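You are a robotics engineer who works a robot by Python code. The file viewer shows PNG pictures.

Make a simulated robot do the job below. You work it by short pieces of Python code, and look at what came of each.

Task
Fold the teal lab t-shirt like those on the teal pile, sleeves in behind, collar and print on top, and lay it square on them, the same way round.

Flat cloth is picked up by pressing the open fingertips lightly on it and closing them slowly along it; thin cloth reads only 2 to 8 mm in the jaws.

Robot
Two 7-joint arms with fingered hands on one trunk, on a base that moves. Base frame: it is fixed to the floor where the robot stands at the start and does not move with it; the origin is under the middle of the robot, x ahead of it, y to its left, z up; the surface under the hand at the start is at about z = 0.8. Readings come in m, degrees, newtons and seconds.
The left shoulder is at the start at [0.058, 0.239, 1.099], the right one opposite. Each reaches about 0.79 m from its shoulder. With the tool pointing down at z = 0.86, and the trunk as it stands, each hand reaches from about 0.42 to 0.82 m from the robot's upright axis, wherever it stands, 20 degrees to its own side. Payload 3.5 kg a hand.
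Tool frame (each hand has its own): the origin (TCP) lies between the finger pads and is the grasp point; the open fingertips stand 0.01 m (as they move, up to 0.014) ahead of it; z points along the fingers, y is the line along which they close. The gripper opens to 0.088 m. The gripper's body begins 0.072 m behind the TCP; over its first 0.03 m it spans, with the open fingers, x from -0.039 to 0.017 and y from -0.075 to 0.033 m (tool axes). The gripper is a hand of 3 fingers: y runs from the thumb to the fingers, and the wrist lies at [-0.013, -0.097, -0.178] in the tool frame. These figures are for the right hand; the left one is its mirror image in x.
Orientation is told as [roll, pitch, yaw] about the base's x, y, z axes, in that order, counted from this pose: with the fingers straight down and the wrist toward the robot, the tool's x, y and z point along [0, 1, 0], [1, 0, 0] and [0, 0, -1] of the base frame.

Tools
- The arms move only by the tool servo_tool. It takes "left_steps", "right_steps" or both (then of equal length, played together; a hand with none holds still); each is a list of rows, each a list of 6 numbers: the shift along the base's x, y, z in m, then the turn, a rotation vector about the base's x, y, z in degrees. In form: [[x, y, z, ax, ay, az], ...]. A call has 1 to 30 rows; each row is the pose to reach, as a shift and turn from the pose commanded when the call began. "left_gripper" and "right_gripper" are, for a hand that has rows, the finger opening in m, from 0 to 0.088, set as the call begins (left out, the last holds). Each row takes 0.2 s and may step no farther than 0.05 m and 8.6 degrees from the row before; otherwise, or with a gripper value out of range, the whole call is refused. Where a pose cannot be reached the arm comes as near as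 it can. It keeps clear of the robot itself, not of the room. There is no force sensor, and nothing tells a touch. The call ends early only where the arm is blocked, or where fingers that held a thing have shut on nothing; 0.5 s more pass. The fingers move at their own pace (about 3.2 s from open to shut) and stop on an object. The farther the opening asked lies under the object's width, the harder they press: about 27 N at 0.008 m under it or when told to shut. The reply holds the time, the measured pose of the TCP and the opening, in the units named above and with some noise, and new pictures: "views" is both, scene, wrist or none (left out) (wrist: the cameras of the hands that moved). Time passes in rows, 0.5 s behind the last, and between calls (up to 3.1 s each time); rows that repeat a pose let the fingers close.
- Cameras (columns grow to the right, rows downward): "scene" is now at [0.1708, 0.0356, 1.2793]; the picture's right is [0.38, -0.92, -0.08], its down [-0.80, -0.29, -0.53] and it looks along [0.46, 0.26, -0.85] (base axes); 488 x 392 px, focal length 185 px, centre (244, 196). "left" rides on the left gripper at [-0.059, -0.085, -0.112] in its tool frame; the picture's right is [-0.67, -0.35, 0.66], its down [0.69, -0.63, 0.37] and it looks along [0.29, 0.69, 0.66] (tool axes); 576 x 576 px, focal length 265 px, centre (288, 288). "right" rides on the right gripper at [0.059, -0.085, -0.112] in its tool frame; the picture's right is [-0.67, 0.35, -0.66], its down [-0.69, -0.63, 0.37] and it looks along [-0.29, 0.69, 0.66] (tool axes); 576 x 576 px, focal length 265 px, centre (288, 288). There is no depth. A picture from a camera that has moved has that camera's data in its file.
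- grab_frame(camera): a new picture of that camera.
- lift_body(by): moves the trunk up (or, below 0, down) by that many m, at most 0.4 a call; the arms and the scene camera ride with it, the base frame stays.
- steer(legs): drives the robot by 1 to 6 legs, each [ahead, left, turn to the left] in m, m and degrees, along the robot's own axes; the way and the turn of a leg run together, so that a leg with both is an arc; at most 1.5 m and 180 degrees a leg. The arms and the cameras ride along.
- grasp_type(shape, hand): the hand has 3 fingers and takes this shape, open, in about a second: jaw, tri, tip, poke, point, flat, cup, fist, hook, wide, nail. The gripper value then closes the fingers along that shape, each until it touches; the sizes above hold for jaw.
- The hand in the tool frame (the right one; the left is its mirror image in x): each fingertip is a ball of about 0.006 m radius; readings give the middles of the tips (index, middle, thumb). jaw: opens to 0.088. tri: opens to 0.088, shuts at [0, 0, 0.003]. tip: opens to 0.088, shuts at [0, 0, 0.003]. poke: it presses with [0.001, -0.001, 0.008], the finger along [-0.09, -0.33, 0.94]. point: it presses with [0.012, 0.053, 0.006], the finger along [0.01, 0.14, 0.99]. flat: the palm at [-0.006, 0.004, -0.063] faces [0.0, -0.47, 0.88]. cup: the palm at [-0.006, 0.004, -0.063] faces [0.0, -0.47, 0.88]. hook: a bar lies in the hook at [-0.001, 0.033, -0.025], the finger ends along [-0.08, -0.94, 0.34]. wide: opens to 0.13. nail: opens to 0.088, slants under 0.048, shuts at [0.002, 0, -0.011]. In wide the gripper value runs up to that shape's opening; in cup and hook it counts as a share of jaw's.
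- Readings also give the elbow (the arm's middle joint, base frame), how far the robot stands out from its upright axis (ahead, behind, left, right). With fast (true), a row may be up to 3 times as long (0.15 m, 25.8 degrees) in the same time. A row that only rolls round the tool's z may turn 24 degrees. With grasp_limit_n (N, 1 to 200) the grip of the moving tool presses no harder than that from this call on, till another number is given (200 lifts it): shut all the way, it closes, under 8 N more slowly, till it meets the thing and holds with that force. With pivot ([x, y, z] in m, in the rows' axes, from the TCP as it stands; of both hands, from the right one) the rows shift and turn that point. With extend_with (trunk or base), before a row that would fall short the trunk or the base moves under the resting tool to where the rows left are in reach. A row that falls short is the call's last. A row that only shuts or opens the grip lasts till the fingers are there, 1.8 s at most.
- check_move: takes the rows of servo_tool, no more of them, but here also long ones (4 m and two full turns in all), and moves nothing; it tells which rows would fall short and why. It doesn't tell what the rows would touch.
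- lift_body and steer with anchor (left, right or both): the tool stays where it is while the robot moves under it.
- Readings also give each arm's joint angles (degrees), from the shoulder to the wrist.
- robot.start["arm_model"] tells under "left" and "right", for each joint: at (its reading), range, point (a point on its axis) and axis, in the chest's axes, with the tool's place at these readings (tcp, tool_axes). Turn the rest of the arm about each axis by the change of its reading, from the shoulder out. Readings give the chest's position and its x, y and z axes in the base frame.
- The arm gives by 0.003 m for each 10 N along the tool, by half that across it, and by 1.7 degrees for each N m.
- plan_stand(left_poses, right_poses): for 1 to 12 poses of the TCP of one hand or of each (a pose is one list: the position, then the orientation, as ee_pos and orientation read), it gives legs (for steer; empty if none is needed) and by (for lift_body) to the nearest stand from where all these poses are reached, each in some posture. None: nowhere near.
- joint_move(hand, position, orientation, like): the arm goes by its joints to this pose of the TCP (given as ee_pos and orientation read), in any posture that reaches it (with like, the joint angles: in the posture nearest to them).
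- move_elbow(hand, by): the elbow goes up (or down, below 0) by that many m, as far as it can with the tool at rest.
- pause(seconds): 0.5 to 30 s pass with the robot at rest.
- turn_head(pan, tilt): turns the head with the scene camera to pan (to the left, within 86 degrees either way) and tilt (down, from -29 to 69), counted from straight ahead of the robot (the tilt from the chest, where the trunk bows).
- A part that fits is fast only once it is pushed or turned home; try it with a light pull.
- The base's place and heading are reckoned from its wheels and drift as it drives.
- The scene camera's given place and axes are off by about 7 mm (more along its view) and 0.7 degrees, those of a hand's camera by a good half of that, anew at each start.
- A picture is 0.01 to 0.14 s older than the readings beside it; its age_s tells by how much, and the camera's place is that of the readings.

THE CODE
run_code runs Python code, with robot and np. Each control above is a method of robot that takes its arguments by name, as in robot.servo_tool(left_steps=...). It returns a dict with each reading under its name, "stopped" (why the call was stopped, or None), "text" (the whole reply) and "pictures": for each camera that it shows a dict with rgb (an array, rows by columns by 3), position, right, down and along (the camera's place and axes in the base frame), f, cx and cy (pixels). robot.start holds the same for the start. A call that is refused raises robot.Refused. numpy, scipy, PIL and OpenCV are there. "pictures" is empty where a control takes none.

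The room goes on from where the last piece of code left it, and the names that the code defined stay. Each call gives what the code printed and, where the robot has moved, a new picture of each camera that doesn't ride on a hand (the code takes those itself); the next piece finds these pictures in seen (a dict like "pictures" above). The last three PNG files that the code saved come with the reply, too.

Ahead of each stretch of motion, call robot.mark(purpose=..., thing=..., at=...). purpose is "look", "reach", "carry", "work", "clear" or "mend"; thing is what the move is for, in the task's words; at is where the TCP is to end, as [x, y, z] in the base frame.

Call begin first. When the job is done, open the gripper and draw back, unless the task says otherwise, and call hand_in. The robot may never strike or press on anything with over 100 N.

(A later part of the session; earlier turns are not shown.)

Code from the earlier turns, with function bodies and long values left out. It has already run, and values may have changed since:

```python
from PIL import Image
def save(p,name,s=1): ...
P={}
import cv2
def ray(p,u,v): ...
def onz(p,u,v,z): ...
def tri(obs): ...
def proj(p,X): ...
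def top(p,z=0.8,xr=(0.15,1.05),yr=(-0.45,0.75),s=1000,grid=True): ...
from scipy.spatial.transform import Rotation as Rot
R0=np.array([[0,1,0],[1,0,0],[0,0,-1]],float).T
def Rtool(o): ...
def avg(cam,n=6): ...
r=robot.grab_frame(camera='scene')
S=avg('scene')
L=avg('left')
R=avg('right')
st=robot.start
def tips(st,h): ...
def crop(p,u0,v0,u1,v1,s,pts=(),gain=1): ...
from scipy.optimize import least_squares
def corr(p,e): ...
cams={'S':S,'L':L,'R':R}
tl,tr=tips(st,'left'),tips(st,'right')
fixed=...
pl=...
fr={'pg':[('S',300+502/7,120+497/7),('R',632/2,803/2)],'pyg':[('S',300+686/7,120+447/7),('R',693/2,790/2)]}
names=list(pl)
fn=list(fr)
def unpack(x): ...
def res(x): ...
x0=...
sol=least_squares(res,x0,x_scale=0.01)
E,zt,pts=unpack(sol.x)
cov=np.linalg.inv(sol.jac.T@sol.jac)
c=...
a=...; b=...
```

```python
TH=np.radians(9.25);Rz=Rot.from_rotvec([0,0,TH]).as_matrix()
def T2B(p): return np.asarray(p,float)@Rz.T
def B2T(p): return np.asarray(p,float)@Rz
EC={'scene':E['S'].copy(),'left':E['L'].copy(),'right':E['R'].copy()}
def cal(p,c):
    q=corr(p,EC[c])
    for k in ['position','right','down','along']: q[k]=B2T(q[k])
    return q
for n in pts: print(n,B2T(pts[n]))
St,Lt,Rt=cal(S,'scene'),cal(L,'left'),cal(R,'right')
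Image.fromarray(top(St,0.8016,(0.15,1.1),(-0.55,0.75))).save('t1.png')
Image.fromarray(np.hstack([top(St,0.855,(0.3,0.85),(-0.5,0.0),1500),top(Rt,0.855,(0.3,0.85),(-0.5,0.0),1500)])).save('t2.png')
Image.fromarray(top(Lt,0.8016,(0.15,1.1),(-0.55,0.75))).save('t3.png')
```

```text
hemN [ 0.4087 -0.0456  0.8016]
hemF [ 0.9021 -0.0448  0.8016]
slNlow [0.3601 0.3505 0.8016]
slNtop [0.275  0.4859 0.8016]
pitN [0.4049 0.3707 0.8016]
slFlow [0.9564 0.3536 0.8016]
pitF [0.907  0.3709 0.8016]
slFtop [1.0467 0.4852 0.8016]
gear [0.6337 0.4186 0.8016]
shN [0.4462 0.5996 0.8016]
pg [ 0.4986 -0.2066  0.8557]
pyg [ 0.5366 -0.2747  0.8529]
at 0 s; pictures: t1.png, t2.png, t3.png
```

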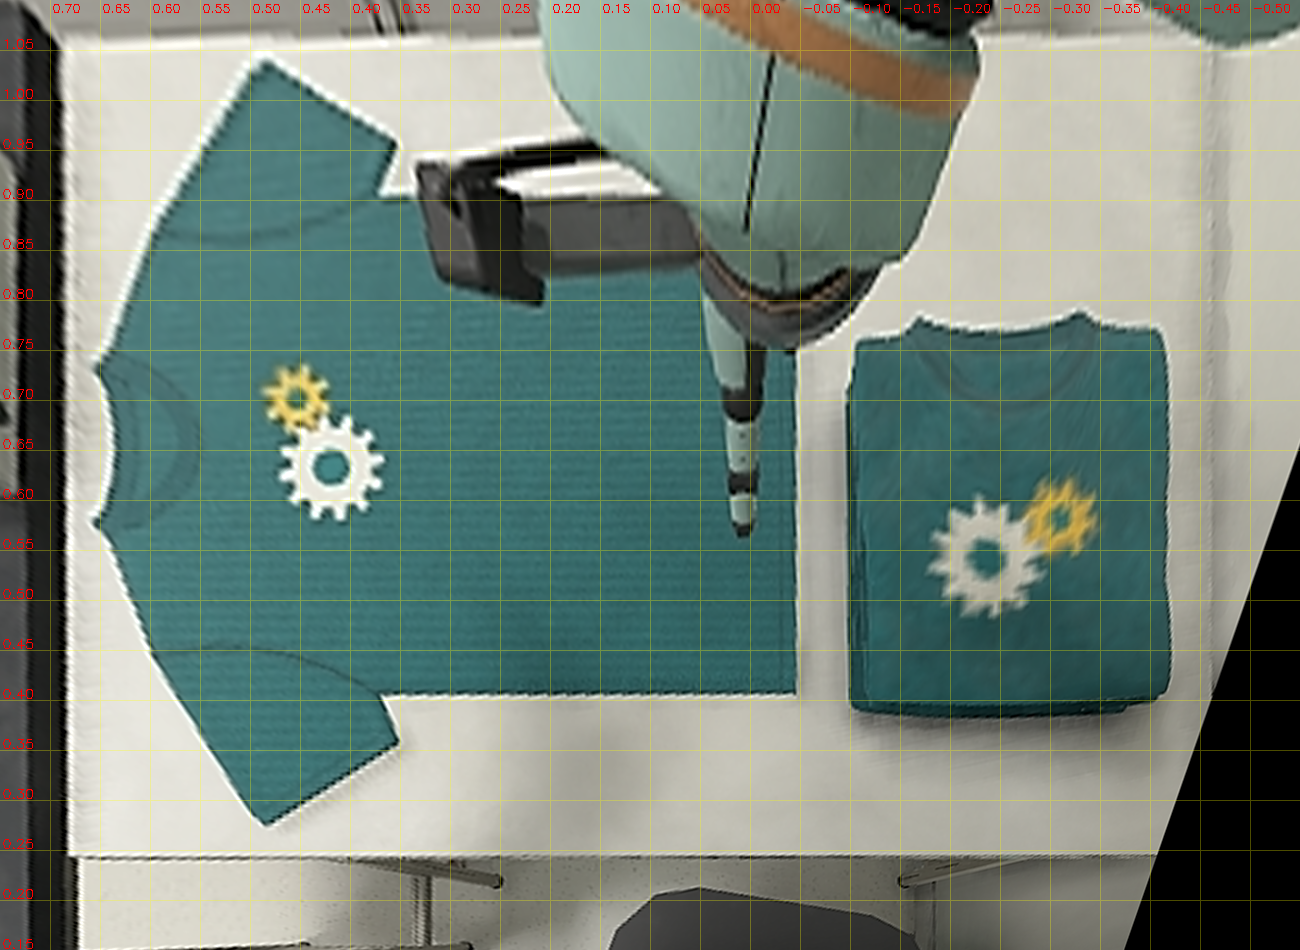

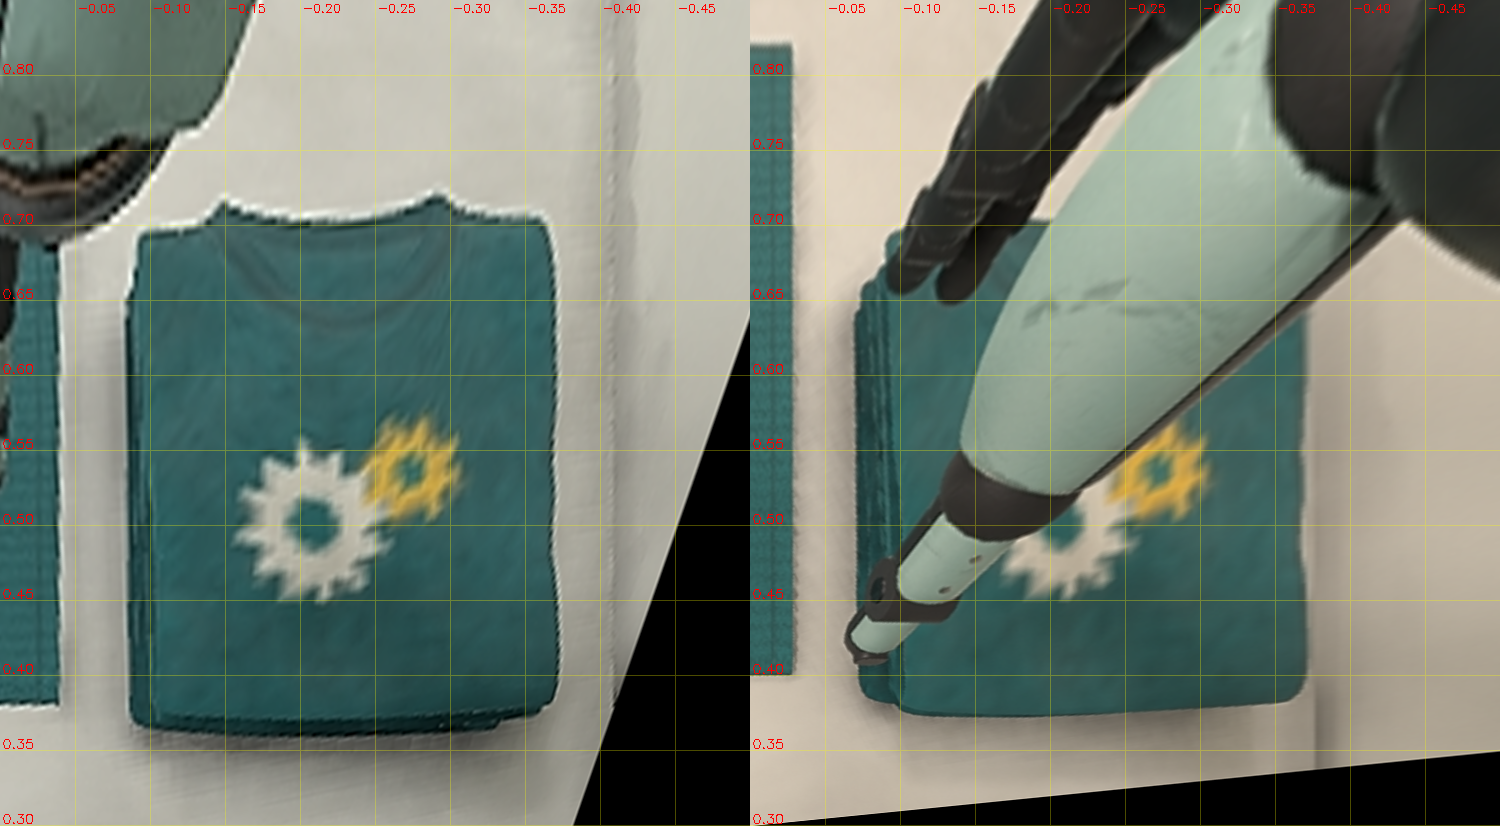

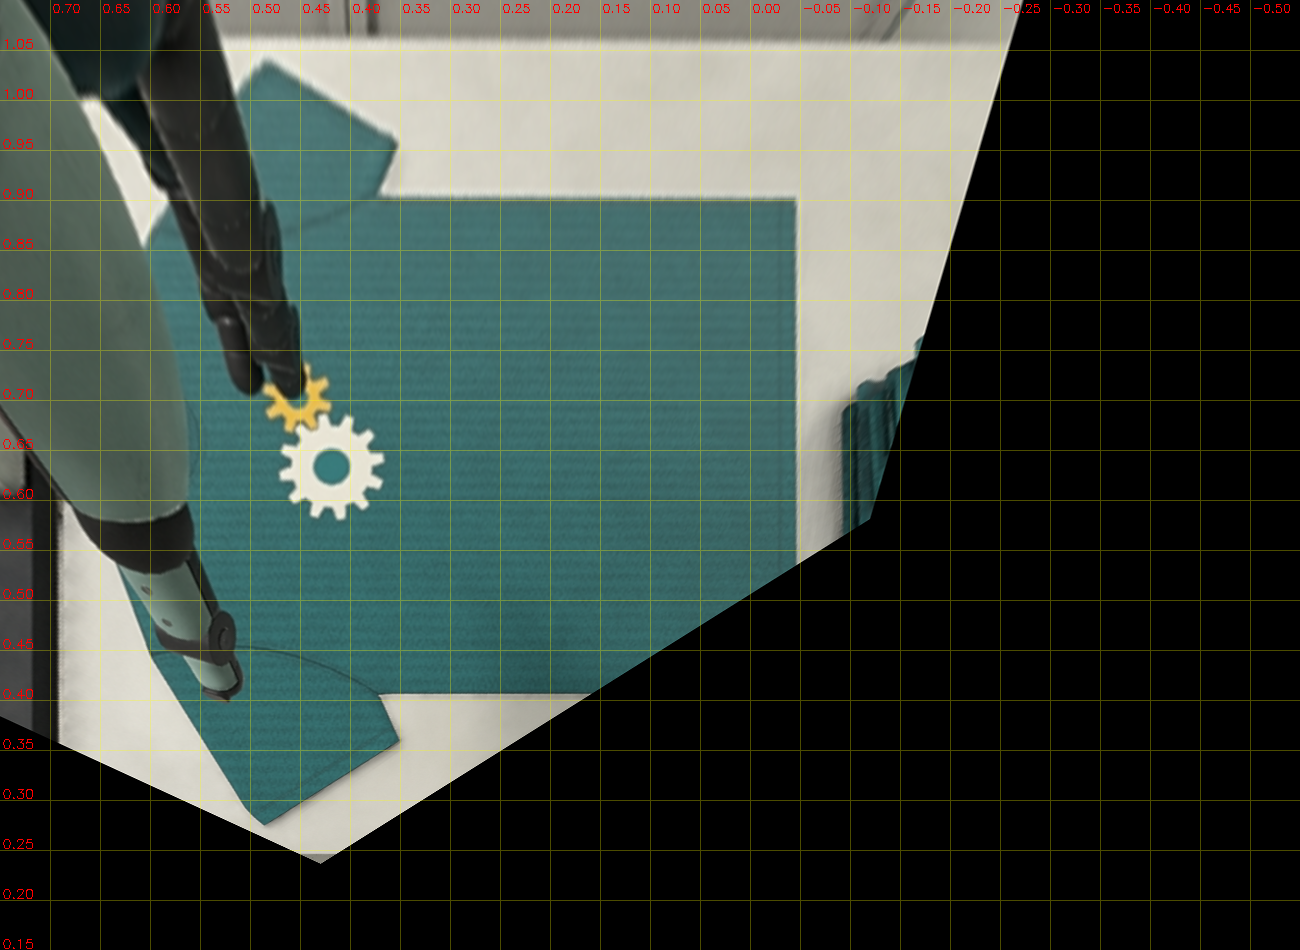

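```python
for n,(u,v) in {'footA':(528,806),'footB':(458,882),'footR':(1038,936),'legAtop':(390,745),'barB':(130,830)}.items(): print(n,onz(St,u/3,v/3,0.01))
for z in (0.2,0.3): print('base',[onz(St,u/3,v/3,z) for u,v in [(700,866),(760,868),(640,900),(990,975),(1060,1025),(590,975)]])
def pose(u,v,z,yaw=0,pitch=0,roll=0):
    Rm=Rz@Rot.from_euler('xyz',[roll,pitch,yaw],degrees=True).as_matrix()
    return list(T2B([u,v,z]))+list(Rot.from_matrix(Rm).as_euler('xyz',degrees=True))
path=[(0.518,0.81),(0.76,1.06),(0.43,0.81),(0.705,0.81),(0.42,1.06)]
r=robot.plan_stand(left_poses=[pose(u,0.59,z) for u,z in path],right_poses=[pose(u,-0.02,z) for u,z in path]);print(r['text'])
im=Image.fromarray(np.clip(S['rgb']*1.3,0,255).astype(np.uint8)).crop((0,180,244,330)).resize((1464,900),Image.BICUBIC);im.save('floor.png')
```

```text
footA [0.2865 0.6394 0.01  ]
footB [0.1109 0.7243 0.01  ]
footR [ 0.285 -0.426  0.01 ]
legAtop [0.3428 1.044  0.01  ]
barB [0.0274 1.5683 0.01  ]
base [array([0.2439, 0.1941, 0.2   ]), array([0.2645, 0.0901, 0.2   ]), array([0.1694, 0.2825, 0.2   ]), array([ 0.1984, -0.2884,  0.2   ]), array([ 0.1595, -0.386 ,  0.2   ]), array([0.0481, 0.3294, 0.2   ])]
base [array([0.2373, 0.1775, 0.3   ]), array([0.256, 0.083, 0.3  ]), array([0.1697, 0.2577, 0.3   ]), array([ 0.196 , -0.2605,  0.3   ]), array([ 0.1608, -0.3491,  0.3   ]), array([0.0597, 0.3002, 0.3   ])]
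legs: [[0.075, 0.15, 0.0]]
by: 0.0
at 0 s; pictures: scene, floor.png
```

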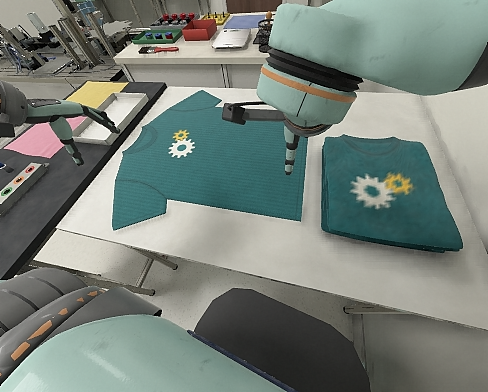

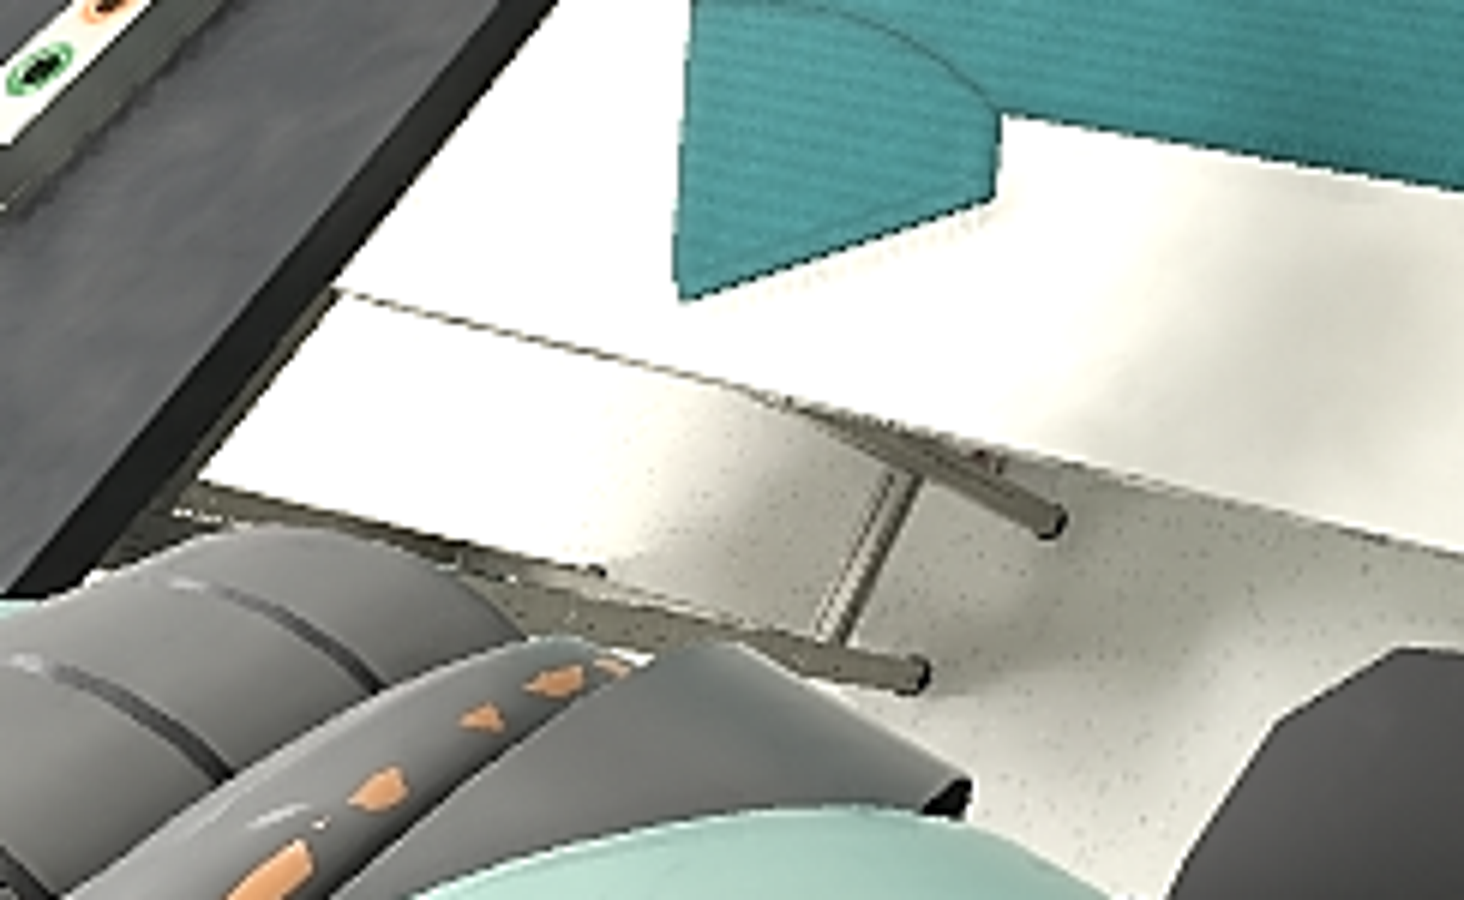

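```python
robot.mark(purpose='look',thing='room beside the teal lab t-shirt',at=list(st['left_ee_pos']))
r=robot.turn_head(pan=70,tilt=35);print(r['text'])
S2=r['pictures']['scene'];save(S2,'s.png',3)
```

```text
clock: 1.6
left_ee_pos: [0.3173, 0.4628, 1.0414]
left_orientation: [-0.2, 0.1, 0.0]
left_finger_gap: 0.0876
left_shape: jaw
left_fingertips: [[-0.005, 0.0493, 0.0018], [0.0086, 0.0502, 0.0034], [0.0005, -0.0499, 0.0013]]
left_joint angles: [-41.8, 74.4, 79.9, 128.0, 123.7, -95.1, 45.4]
left_elbow: [-0.034, 0.527, 1.094]
right_ee_pos: [0.4299, 0.0729, 1.031]
right_orientation: [-0.1, 0.2, 0.0]
right_finger_gap: 0.0877
right_shape: jaw
right_fingertips: [[0.0054, 0.049, 0.0023], [-0.0095, 0.05, 0.003], [0.0002, -0.0493, 0.0008]]
right_joint angles: [132.9, 32.5, -88.0, 109.4, -126.5, 97.2, -102.7]
right_elbow: [0.346, -0.22, 1.282]
trunk travel left (down, up): [-0.178, 0.276]
robot x, y, heading: [0.0034, -0.0003, 0.2]
stands out: [0.49, 0.23, 0.59, 0.3]
chest position: [0.033, 0.0021, 1.0984]
chest axes: [[0.9793, -0.0004, -0.2026], [0.0, 1.0, -0.0019], [0.2026, 0.0019, 0.9793]]
head pan, tilt: [70.0, 35.1]
at 2 s; pictures: scene, s.png
```

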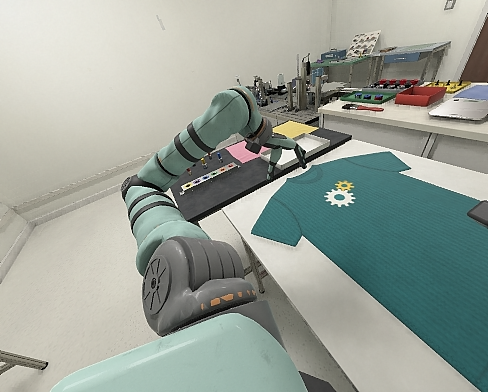

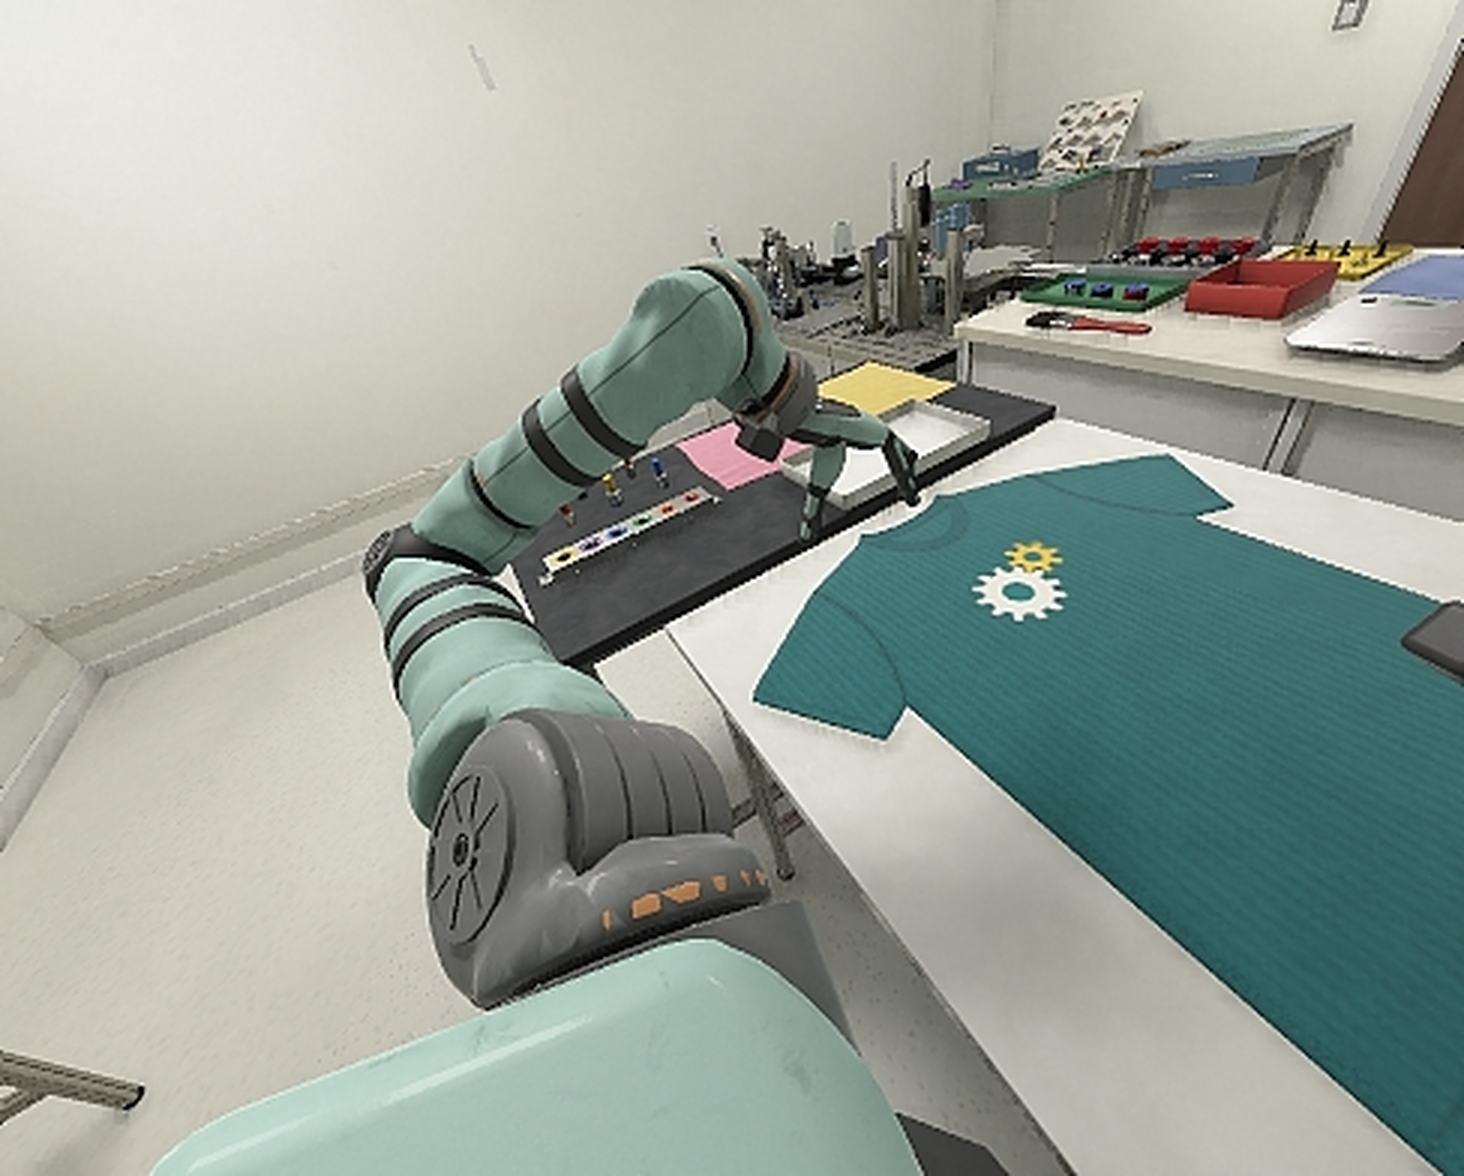

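```python
robot.mark(purpose='reach',thing='teal lab t-shirt',at=list(T2B([0.518,0.59,0.81])))
r=robot.turn_head(pan=0,tilt=42)
r=robot.steer(legs=[[0.03,0.289,9.05]]);print(r['text'])
cur=r
S3=avg('scene',4);S3t=cal(S3,'scene')
save(S3,'s.png',3)
Image.fromarray(top(S3t,0.8016,(0.15,1.1),(-0.55,0.75))).save('t1.png')
```

```text
clock: 5.8
left_ee_pos: [0.2451, 0.7977, 1.0406]
left_orientation: [-0.3, 0.0, 9.1]
left_finger_gap: 0.0876
left_shape: jaw
left_fingertips: [[-0.005, 0.0493, 0.0018], [0.0086, 0.0502, 0.0034], [0.0005, -0.0499, 0.0013]]
left_joint angles: [-41.8, 74.3, 79.9, 128.0, 123.7, -95.1, 45.4]
left_elbow: [-0.112, 0.804, 1.094]
right_ee_pos: [0.418, 0.4306, 1.031]
right_orientation: [-0.2, 0.2, 9.1]
right_finger_gap: 0.0877
right_shape: jaw
right_fingertips: [[0.0054, 0.049, 0.0023], [-0.0095, 0.05, 0.003], [0.0002, -0.0493, 0.0008]]
right_joint angles: [133.0, 32.5, -88.0, 109.3, -126.5, 97.3, -102.7]
right_elbow: [0.381, 0.127, 1.282]
trunk travel left (down, up): [-0.178, 0.276]
robot x, y, heading: [0.0063, 0.288, 9.2]
stands out: [0.49, 0.24, 0.59, 0.3]
chest position: [0.0376, 0.2976, 1.0983]
chest axes: [[0.967, 0.1545, -0.2025], [-0.1585, 0.9874, -0.0035], [0.1995, 0.0354, 0.9793]]
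head pan, tilt: [0.1, 42.0]
at 6 s; pictures: scene, s.png, t1.png
```

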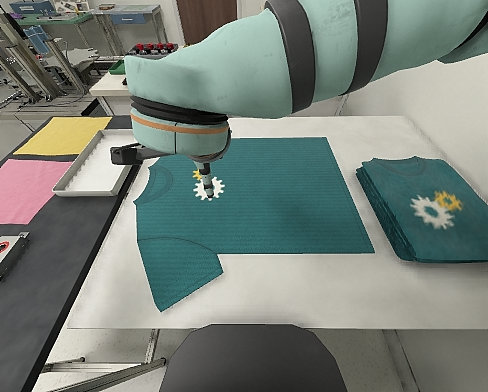

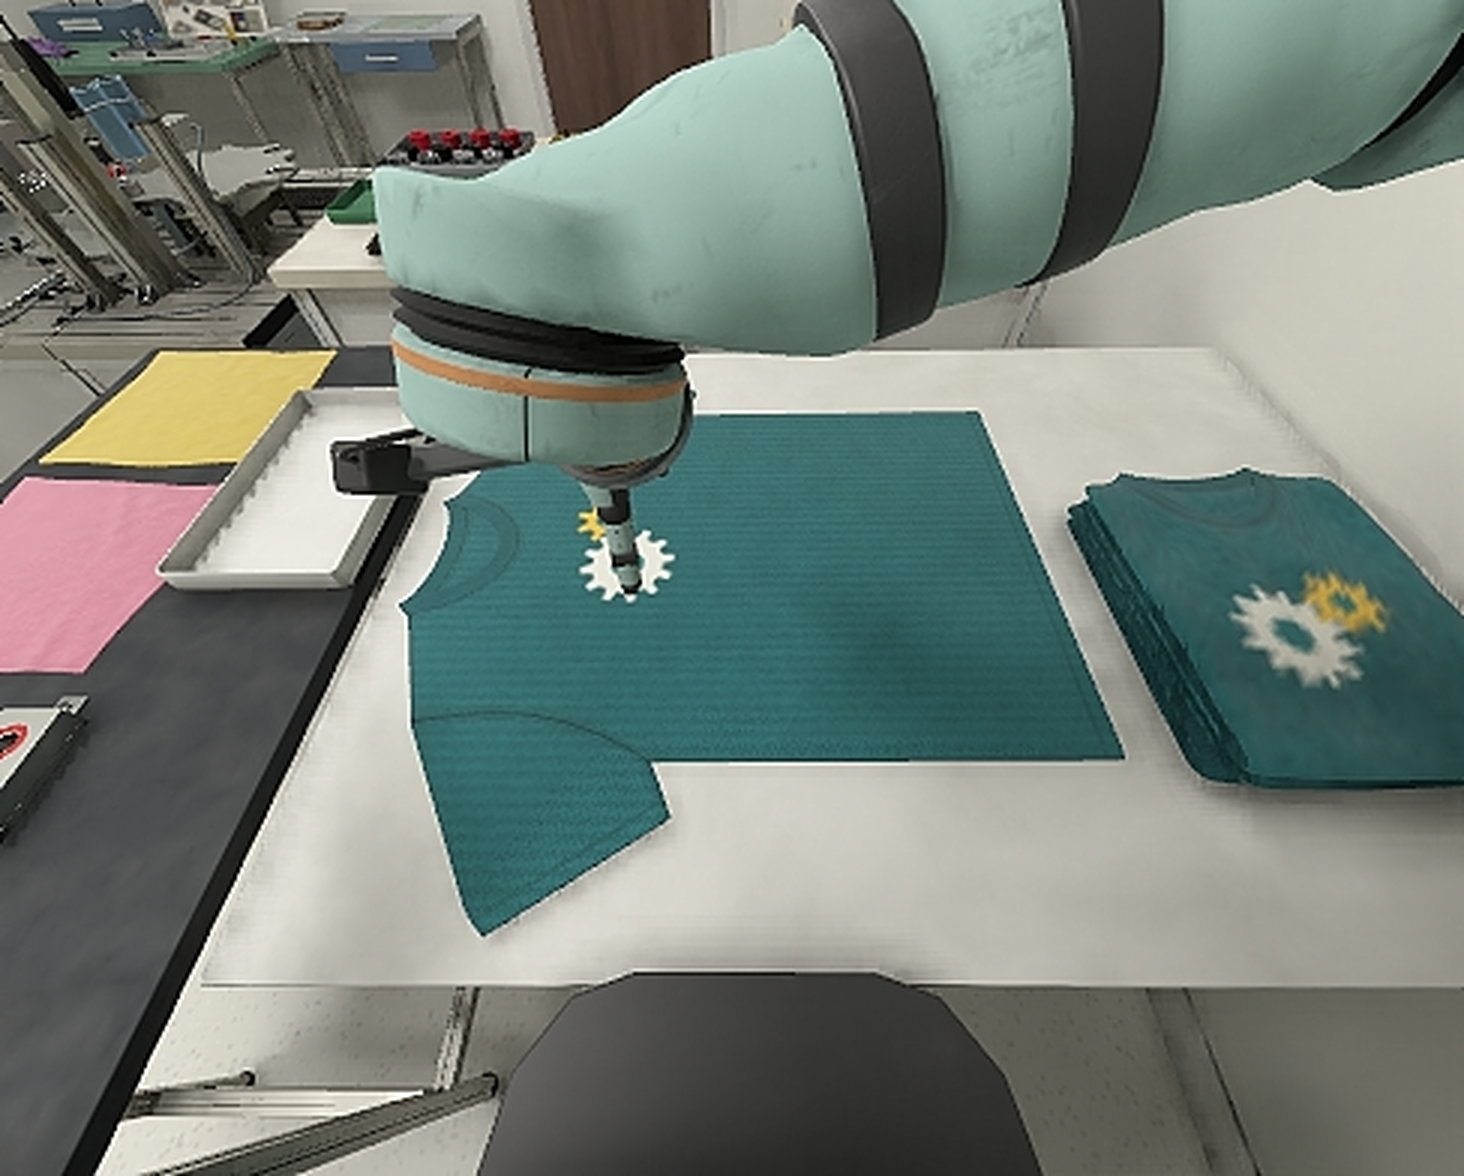

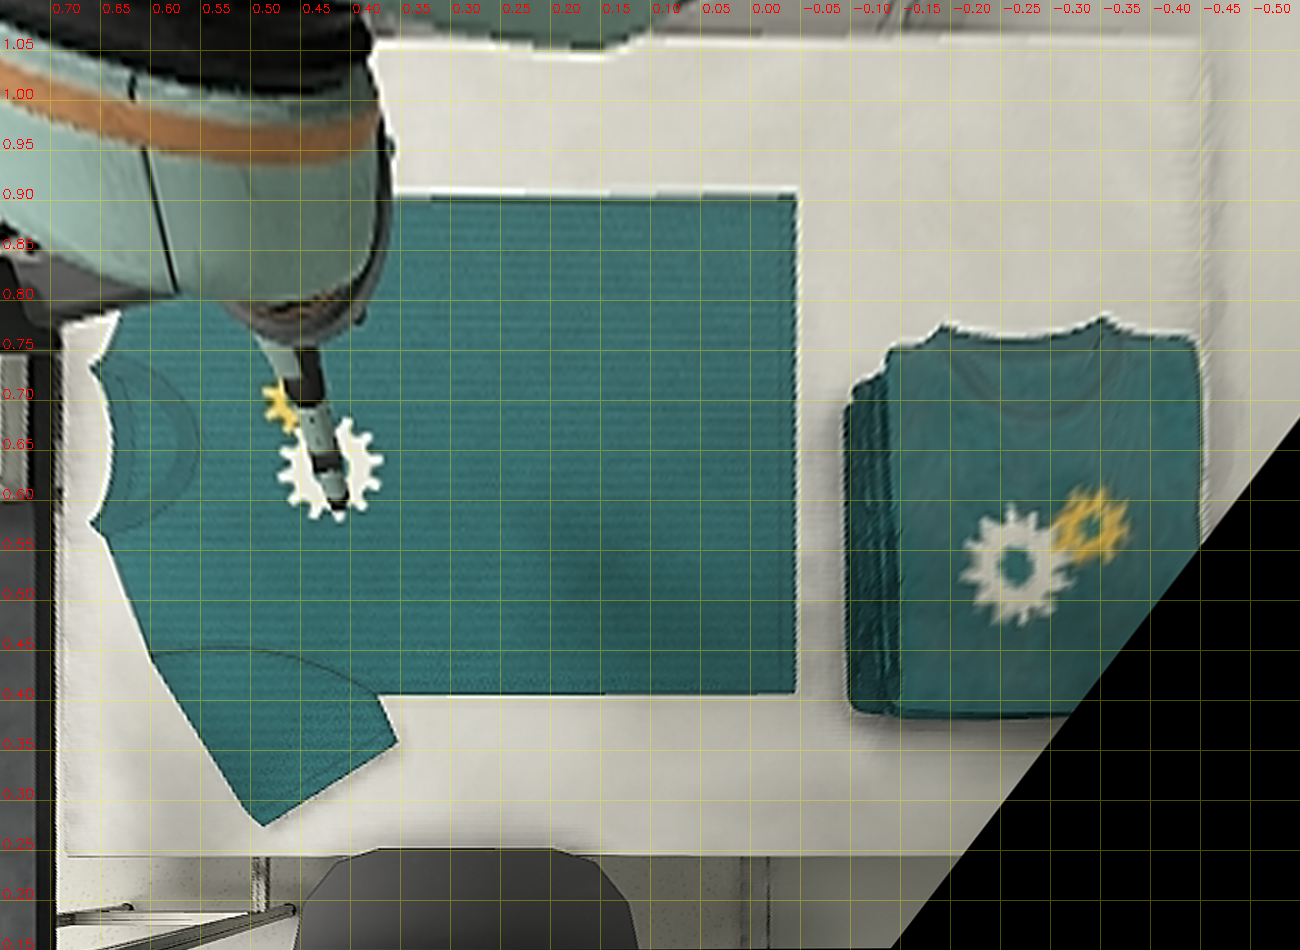

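```python
def Rt_(yaw=0,pitch=0,roll=0): return Rz@Rot.from_euler('xyz',[roll,pitch,yaw],degrees=True).as_matrix()
CMD={}
def sync(r):
    for h in ['left','right']:
        CMD[h]=(np.array(r[h+'_ee_pos'],float),Rot.from_euler('xyz',r[h+'_orientation'],degrees=True).as_matrix())
sync(cur)
def cmdT(h):
    p,Rm=CMD[h];e=Rot.from_matrix(Rz.T@Rm).as_euler('xyz',degrees=True)
    return np.r_[B2T(p),e[2],e[1],e[0]]
def rows(h,W):
    p0,Rm=CMD[h];out=[]
    for w in W:
        w=list(w)+[0]*(6-len(w))
        out.append([float(a) for a in np.r_[T2B(w[:3])-p0,np.degrees(Rot.from_matrix(Rt_(*w[3:6])@Rm.T).as_rotvec())]])
    return out
def line(a,b,n,ease=True):
    a=np.r_[a,np.zeros(6-len(a))];b=np.r_[b,np.zeros(6-len(b))]
    t=np.arange(1,n+1)/n
    if ease: t=0.5*t+0.5*(3*t*t-2*t**3)
    return [a+(b-a)*s for s in t]
def brief(r):
    print('t',r['clock'],'stopped',r['stopped'])
    for h in ['left','right']:
        e=Rot.from_matrix(Rz.T@Rot.from_euler('xyz',r[h+'_orientation'],degrees=True).as_matrix()).as_euler('xyz',degrees=True)
        print(h,'T',B2T(r[h+'_ee_pos']),'ypr',np.round(e[::-1],1),'cmd',cmdT(h)[:3],'gap',r[h+'_finger_gap'],'elb',B2T(r[h+'_elbow']),'\n   q',r[h+'_joint angles'],'tips',r[h+'_fingertips'])
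    print('chest',B2T(r['chest position']),r['trunk travel left (down, up)'])
def go(Lw=None,Rw=None,lg=None,rg=None,check=False,**kw):
    global cur
    a={}
    if Lw is not None: a['left_steps']=rows('left',Lw)
    if Rw is not None: a['right_steps']=rows('right',Rw)
    if check:
        r=robot.check_move(**a);print(r['text']);return r
    if lg is not None: a['left_gripper']=lg
    if rg is not None: a['right_gripper']=rg
    r=robot.servo_tool(**a,**kw);cur=r
    for h,W in (('left',Lw),('right',Rw)):
        if W is not None:
            w=list(W[-1])+[0]*(6-len(W[-1]));CMD[h]=(T2B(w[:3]),Rt_(*w[3:6]))
    extra=[l for l in r['text'].split('\n') if not any(l.startswith(k) for k in ['clock','left_','right_','trunk travel','robot x','stands out','chest','head pan'])]
    if extra: print(extra)
    brief(r)
    return r
Lw=line(cmdT('left'),[0.518,0.59,0.835],14);Rw=line(cmdT('right'),[0.518,-0.022,0.835],14)
c=go(Lw,Rw,check=True)
```

```text
every row is in reach
left fingertips at the last pose, as now bent (base frame): [[0.465, 0.666, 0.835], [0.464, 0.68, 0.835], [0.366, 0.655, 0.836]]
right fingertips at the last pose, as now bent (base frame): [[0.562, 0.072, 0.835], [0.565, 0.058, 0.834], [0.465, 0.051, 0.835]]
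at 6 s; pictures: scene
```

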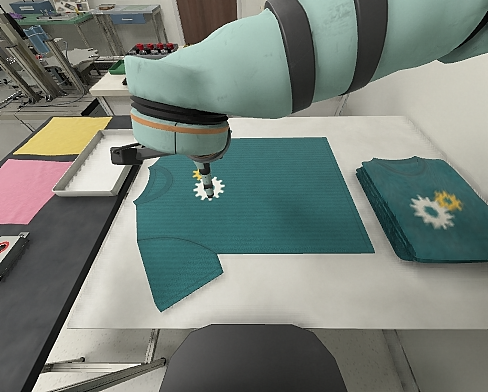

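```python
robot.mark(purpose='reach',thing='teal lab t-shirt',at=list(T2B([0.518,0.59,0.81])))
r=go(Lw,Rw,lg=0.062,rg=0.062)
HIST=[]
def snap(n=3,s=1.5,z=0.8016,tv=True):
    global Sx,Lx,Rx
    raw={c:avg(c,n) for c in ['scene','left','right']};HIST.append((raw,cur))
    Sx,Lx,Rx=[cal(raw[c],c) for c in ['scene','left','right']]
    save(Sx,'s.png',3)
    Image.fromarray(np.clip(np.hstack([Lx['rgb'],Rx['rgb']])*1.2,0,255).astype(np.uint8)).resize((int(1152*s),int(576*s)),Image.LANCZOS).save('w.png')
    if tv: Image.fromarray(top(Sx,z,(0.2,1.1),(-0.5,0.75))).save('t1.png')
snap(tv=False)
Image.fromarray(np.hstack([top(Lx,0.8016,(0.38,0.7),(0.45,0.72),2500),top(Rx,0.8016,(0.38,0.7),(-0.15,0.12),2500)])).save('t2.png')
```

```text
["left joints allow a turn about the tool's z of: [100.0, -50.0]", "right joints allow a turn about the tool's z of: [340.0, -30.0]"]
t 9.6 stopped None
left T [0.5166 0.5876 0.8378] ypr [-0.2  0.1 -0.2] cmd [0.518 0.59  0.835] gap 0.0646 elb [0.2743 0.7446 1.222 ] 
   q [-52.0, 135.3, 35.6, 123.3, 47.1, -39.7, 110.8] tips [[-0.0048, 0.0367, 0.0037], [0.009, 0.037, 0.0031], [0.0001, -0.0377, 0.0037]]
right T [ 0.5172 -0.0242  0.8363] ypr [-0.1  0.2 -0. ] cmd [ 0.518 -0.022  0.835] gap 0.0634 elb [ 0.263  -0.2201  1.174 ] 
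   q [98.0, 92.3, -111.7, 130.0, -156.8, 52.6, -107.3] tips [[0.0048, 0.0367, 0.004], [-0.0087, 0.0366, 0.0031], [-0.0001, -0.037, 0.0032]]
chest [0.0856 0.2837 1.0984] [-0.178, 0.276]
at 10 s; pictures: scene, s.png, w.png, t2.png
```

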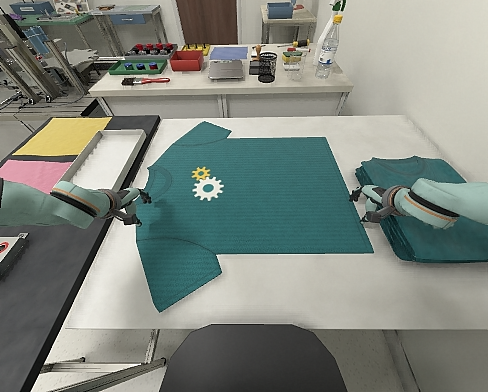

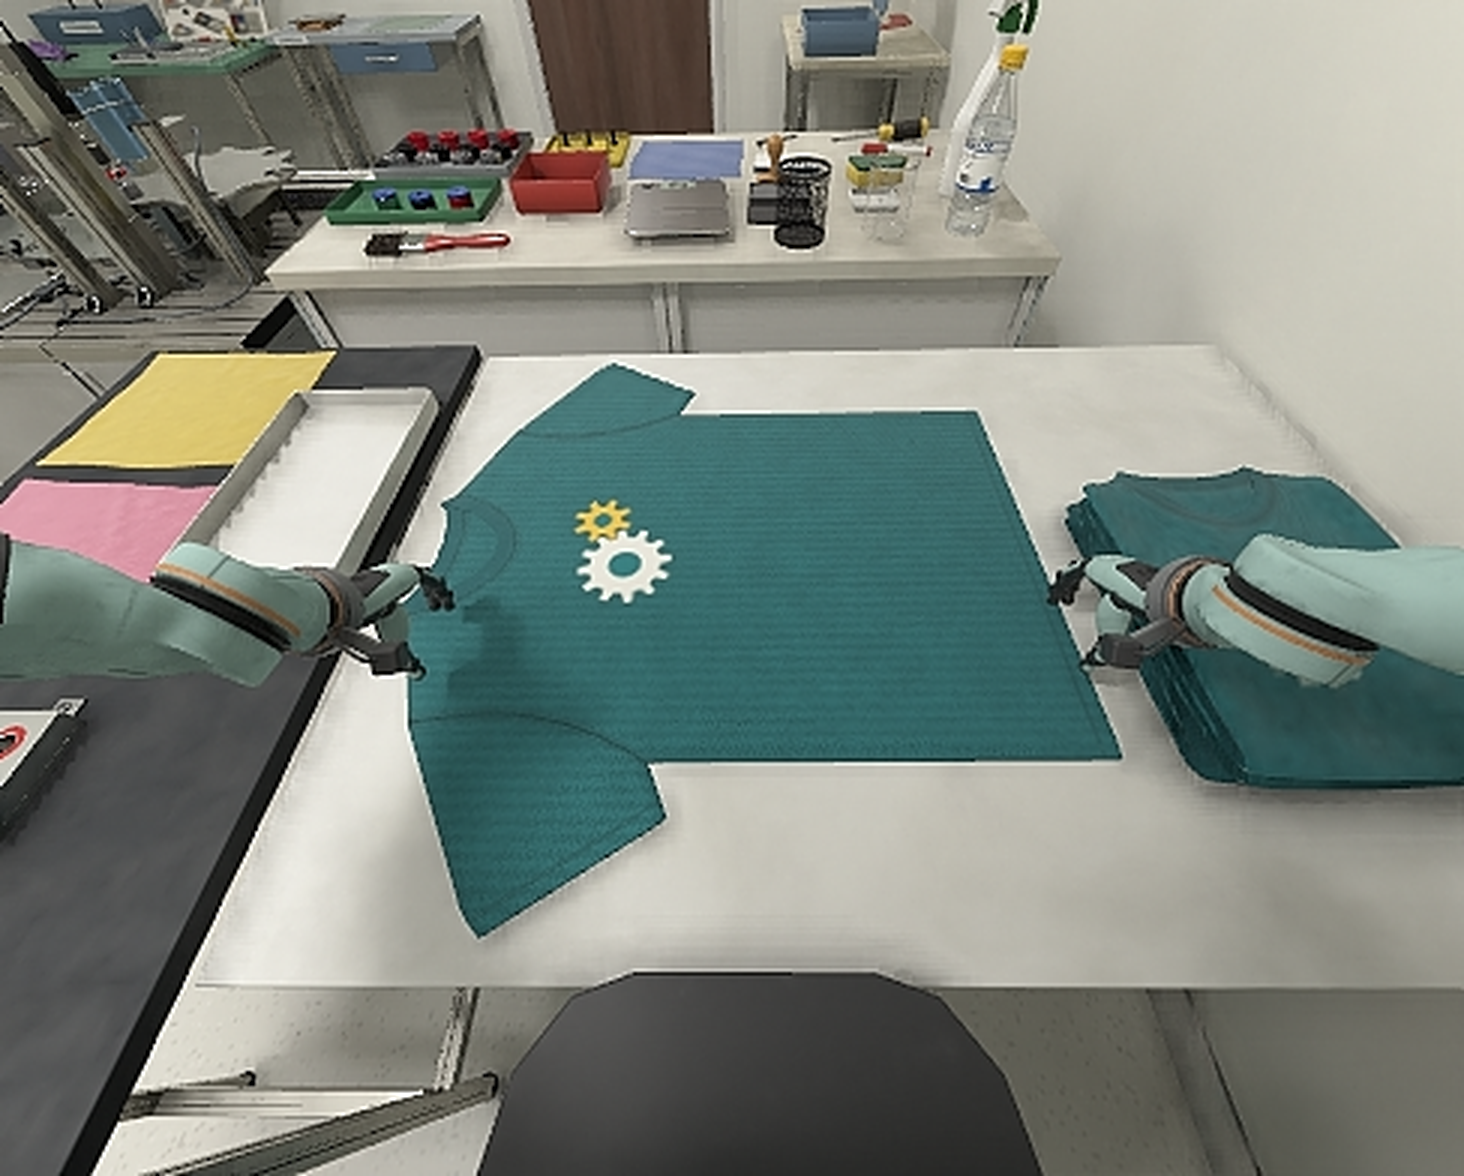

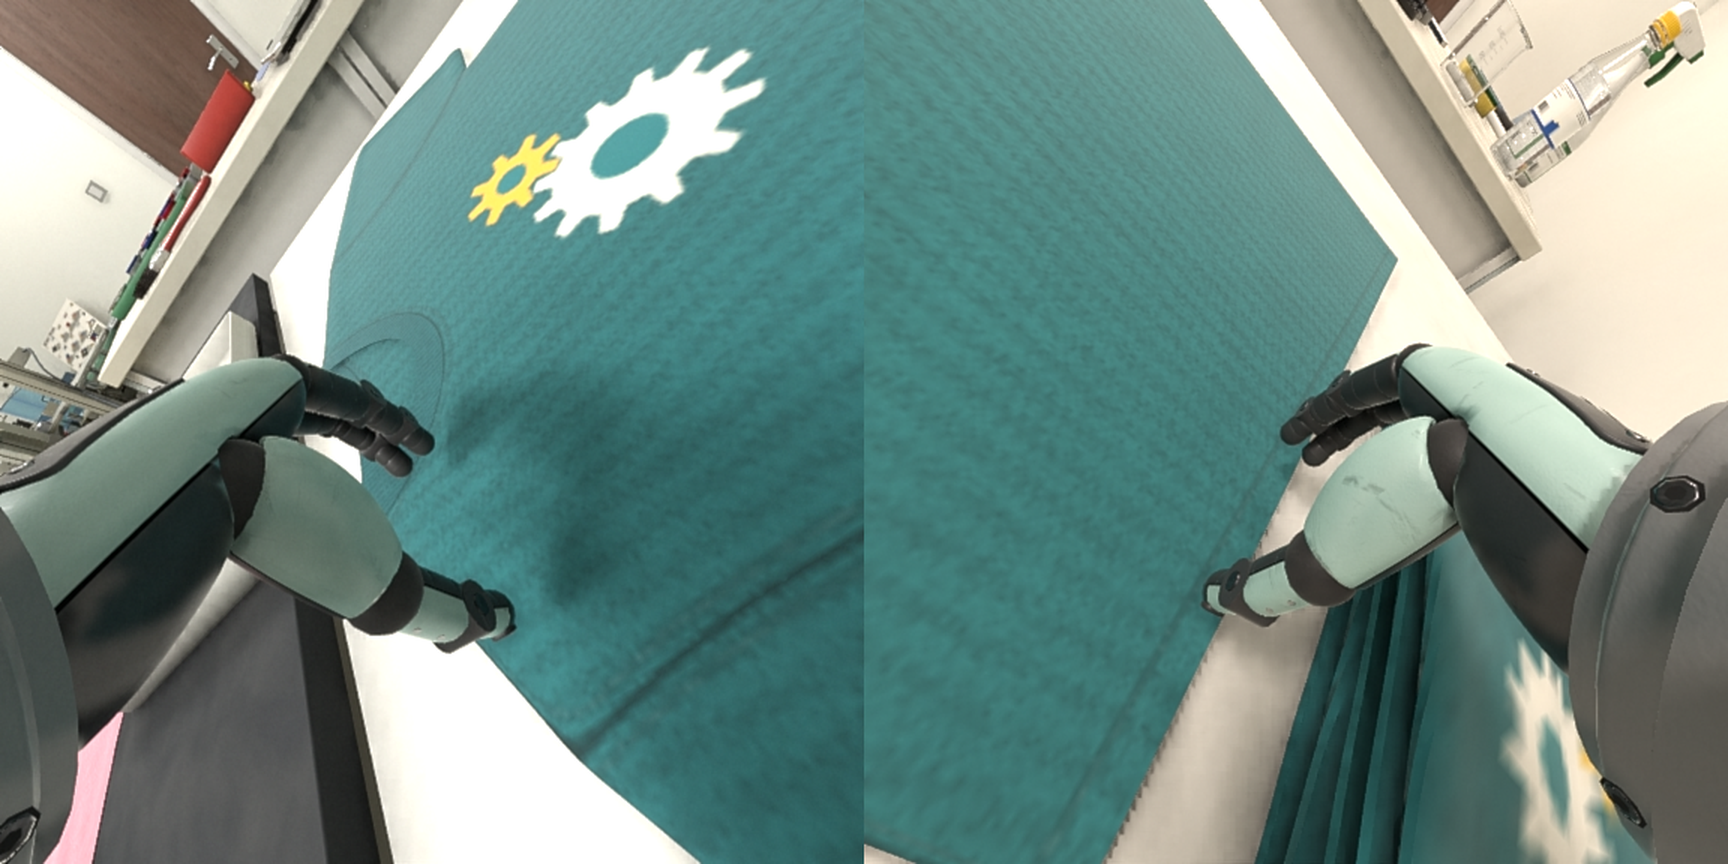

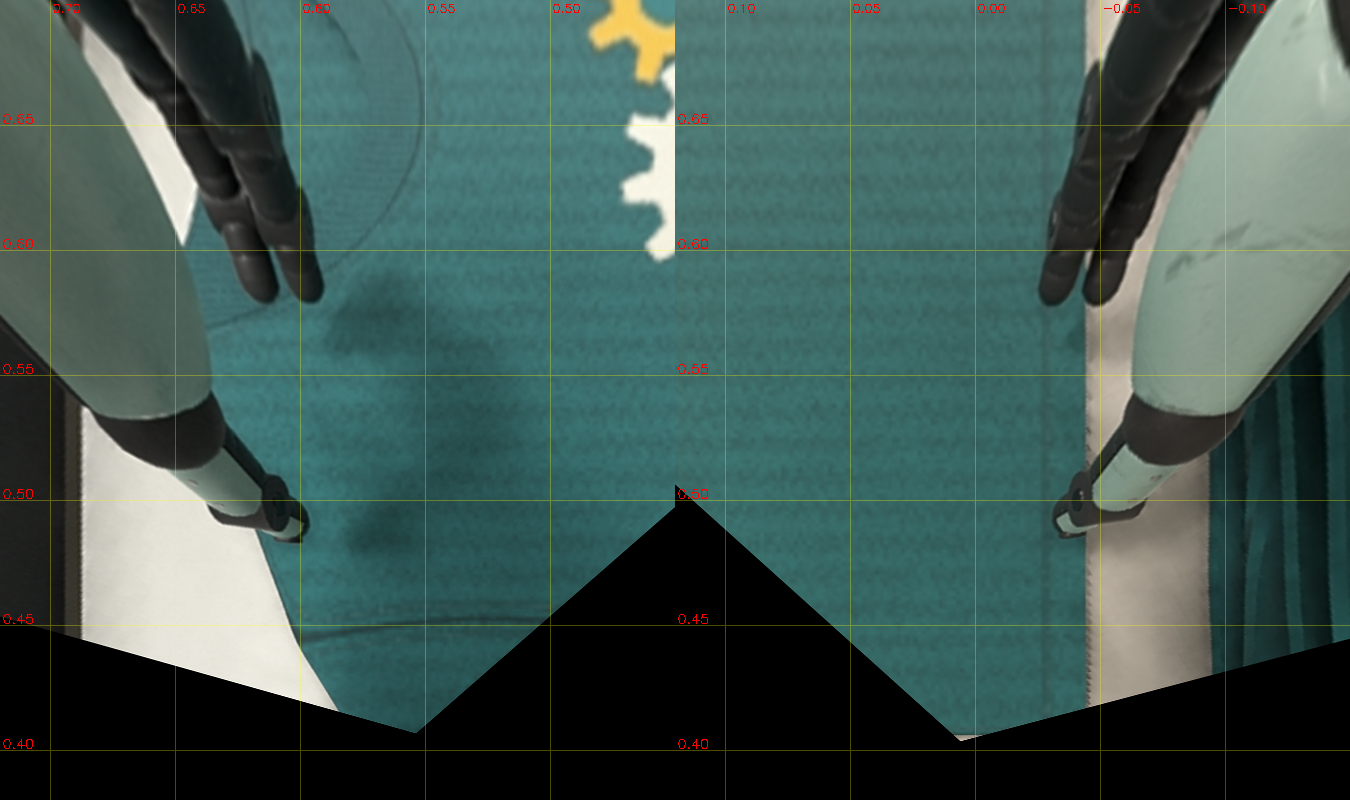

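```python
r=robot.grab_frame(camera='left');print(r.keys())
for h in ['left','right']:
    p=HIST[-1][0][h]
    B=np.array([p['right'],p['down'],p['along']]).T
    p0=P[h];B0=np.array([p0['right'],p0['down'],p0['along']]).T
    off=B0.T@(np.array(st[h+'_ee_pos'])-p0['position'])
    print(h,'tcp from cam',B2T(p['position']+B@off))
def both(path,vl=0.59,vr=-0.022):
    return [[p[0],vl,p[1]]+list(p[2:]) for p in path],[[p[0],vr,p[1]]+list(p[2:]) for p in path]
c=go(*both([(0.518,0.81),(0.60,0.93),(0.72,1.06),(0.58,0.94),(0.43,0.82)]),check=True)
AM=st['arm_model']
def fk(h,q):
    m=AM[h];Tm=np.eye(4);P_=[]
    for i in range(7):
        a=np.array(m['axis'][i]);a/=np.linalg.norm(a);p=np.array(m['point'][i])
        P_.append(Tm[:3,:3]@p+Tm[:3,3])
        Rm=Rot.from_rotvec(a*np.radians(q[i]-m['at'][i])).as_matrix()
        A=np.eye(4);A[:3,:3]=Rm;A[:3,3]=p-Rm@p;Tm=Tm@A
    return Tm[:3,:3]@np.array(m['tcp'])+Tm[:3,3],Tm[:3,:3]@np.array(m['tool_axes']).T,np.array(P_)
Cp=np.array(cur['chest position']);Ca=np.array(cur['chest axes']).T
for h in ['left','right']:
    p,Rm,P_=fk(h,cur[h+'_joint angles']);print(B2T(Cp+Ca@p),B2T(Cp+P_@Ca.T))
```

```text
dict_keys(['stopped', 'text', 'taken', 'pictures'])
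left tcp from cam [0.5166 0.5876 0.8376]
right tcp from cam [ 0.5173 -0.0243  0.8364]
left hand would fall short: row 3 (row 3: joint 1, 2 at its end (1 is at the shoulder); short by 0.033 m and 0.0 degrees; another posture of the arm reaches the last pose; with extend_with the robot looks for a place from which the rows are in reach)
right hand would fall short: row 5 (row 5: joint 4, 5 at its end (1 is at the shoulder); short by 0.008 m and 0.0 degrees; another posture of the arm reaches the last pose; with extend_with the robot looks for a place from which the rows are in reach)
left fingertips at the last pose, as now bent (base frame): [[0.366, 0.65, 0.818], [0.364, 0.664, 0.82], [0.291, 0.643, 0.819]]
right fingertips at the last pose, as now bent (base frame): [[0.463, 0.056, 0.818], [0.465, 0.042, 0.819], [0.391, 0.039, 0.819]]
[0.5148 0.5862 0.8407] [[0.1227 0.4545 1.0919]
 [0.109  0.5197 1.1024]
 [0.1517 0.5878 1.1434]
 [0.2749 0.7422 1.2227]
 [0.3371 0.707  1.1587]
 [0.4178 0.5993 1.0184]
 [0.4509 0.5992 0.9746]]
[ 0.5148 -0.0256  0.838 ] [[ 0.1218  0.1085  1.0913]
 [ 0.1453  0.0478  1.1085]
 [ 0.1734 -0.0348  1.132 ]
 [ 0.2638 -0.2229  1.1728]
 [ 0.3287 -0.1756  1.1204]
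 [ 0.4182 -0.0383  1.0159]
 [ 0.4512 -0.0383  0.9719]]
at 10 s; pictures: scene
```

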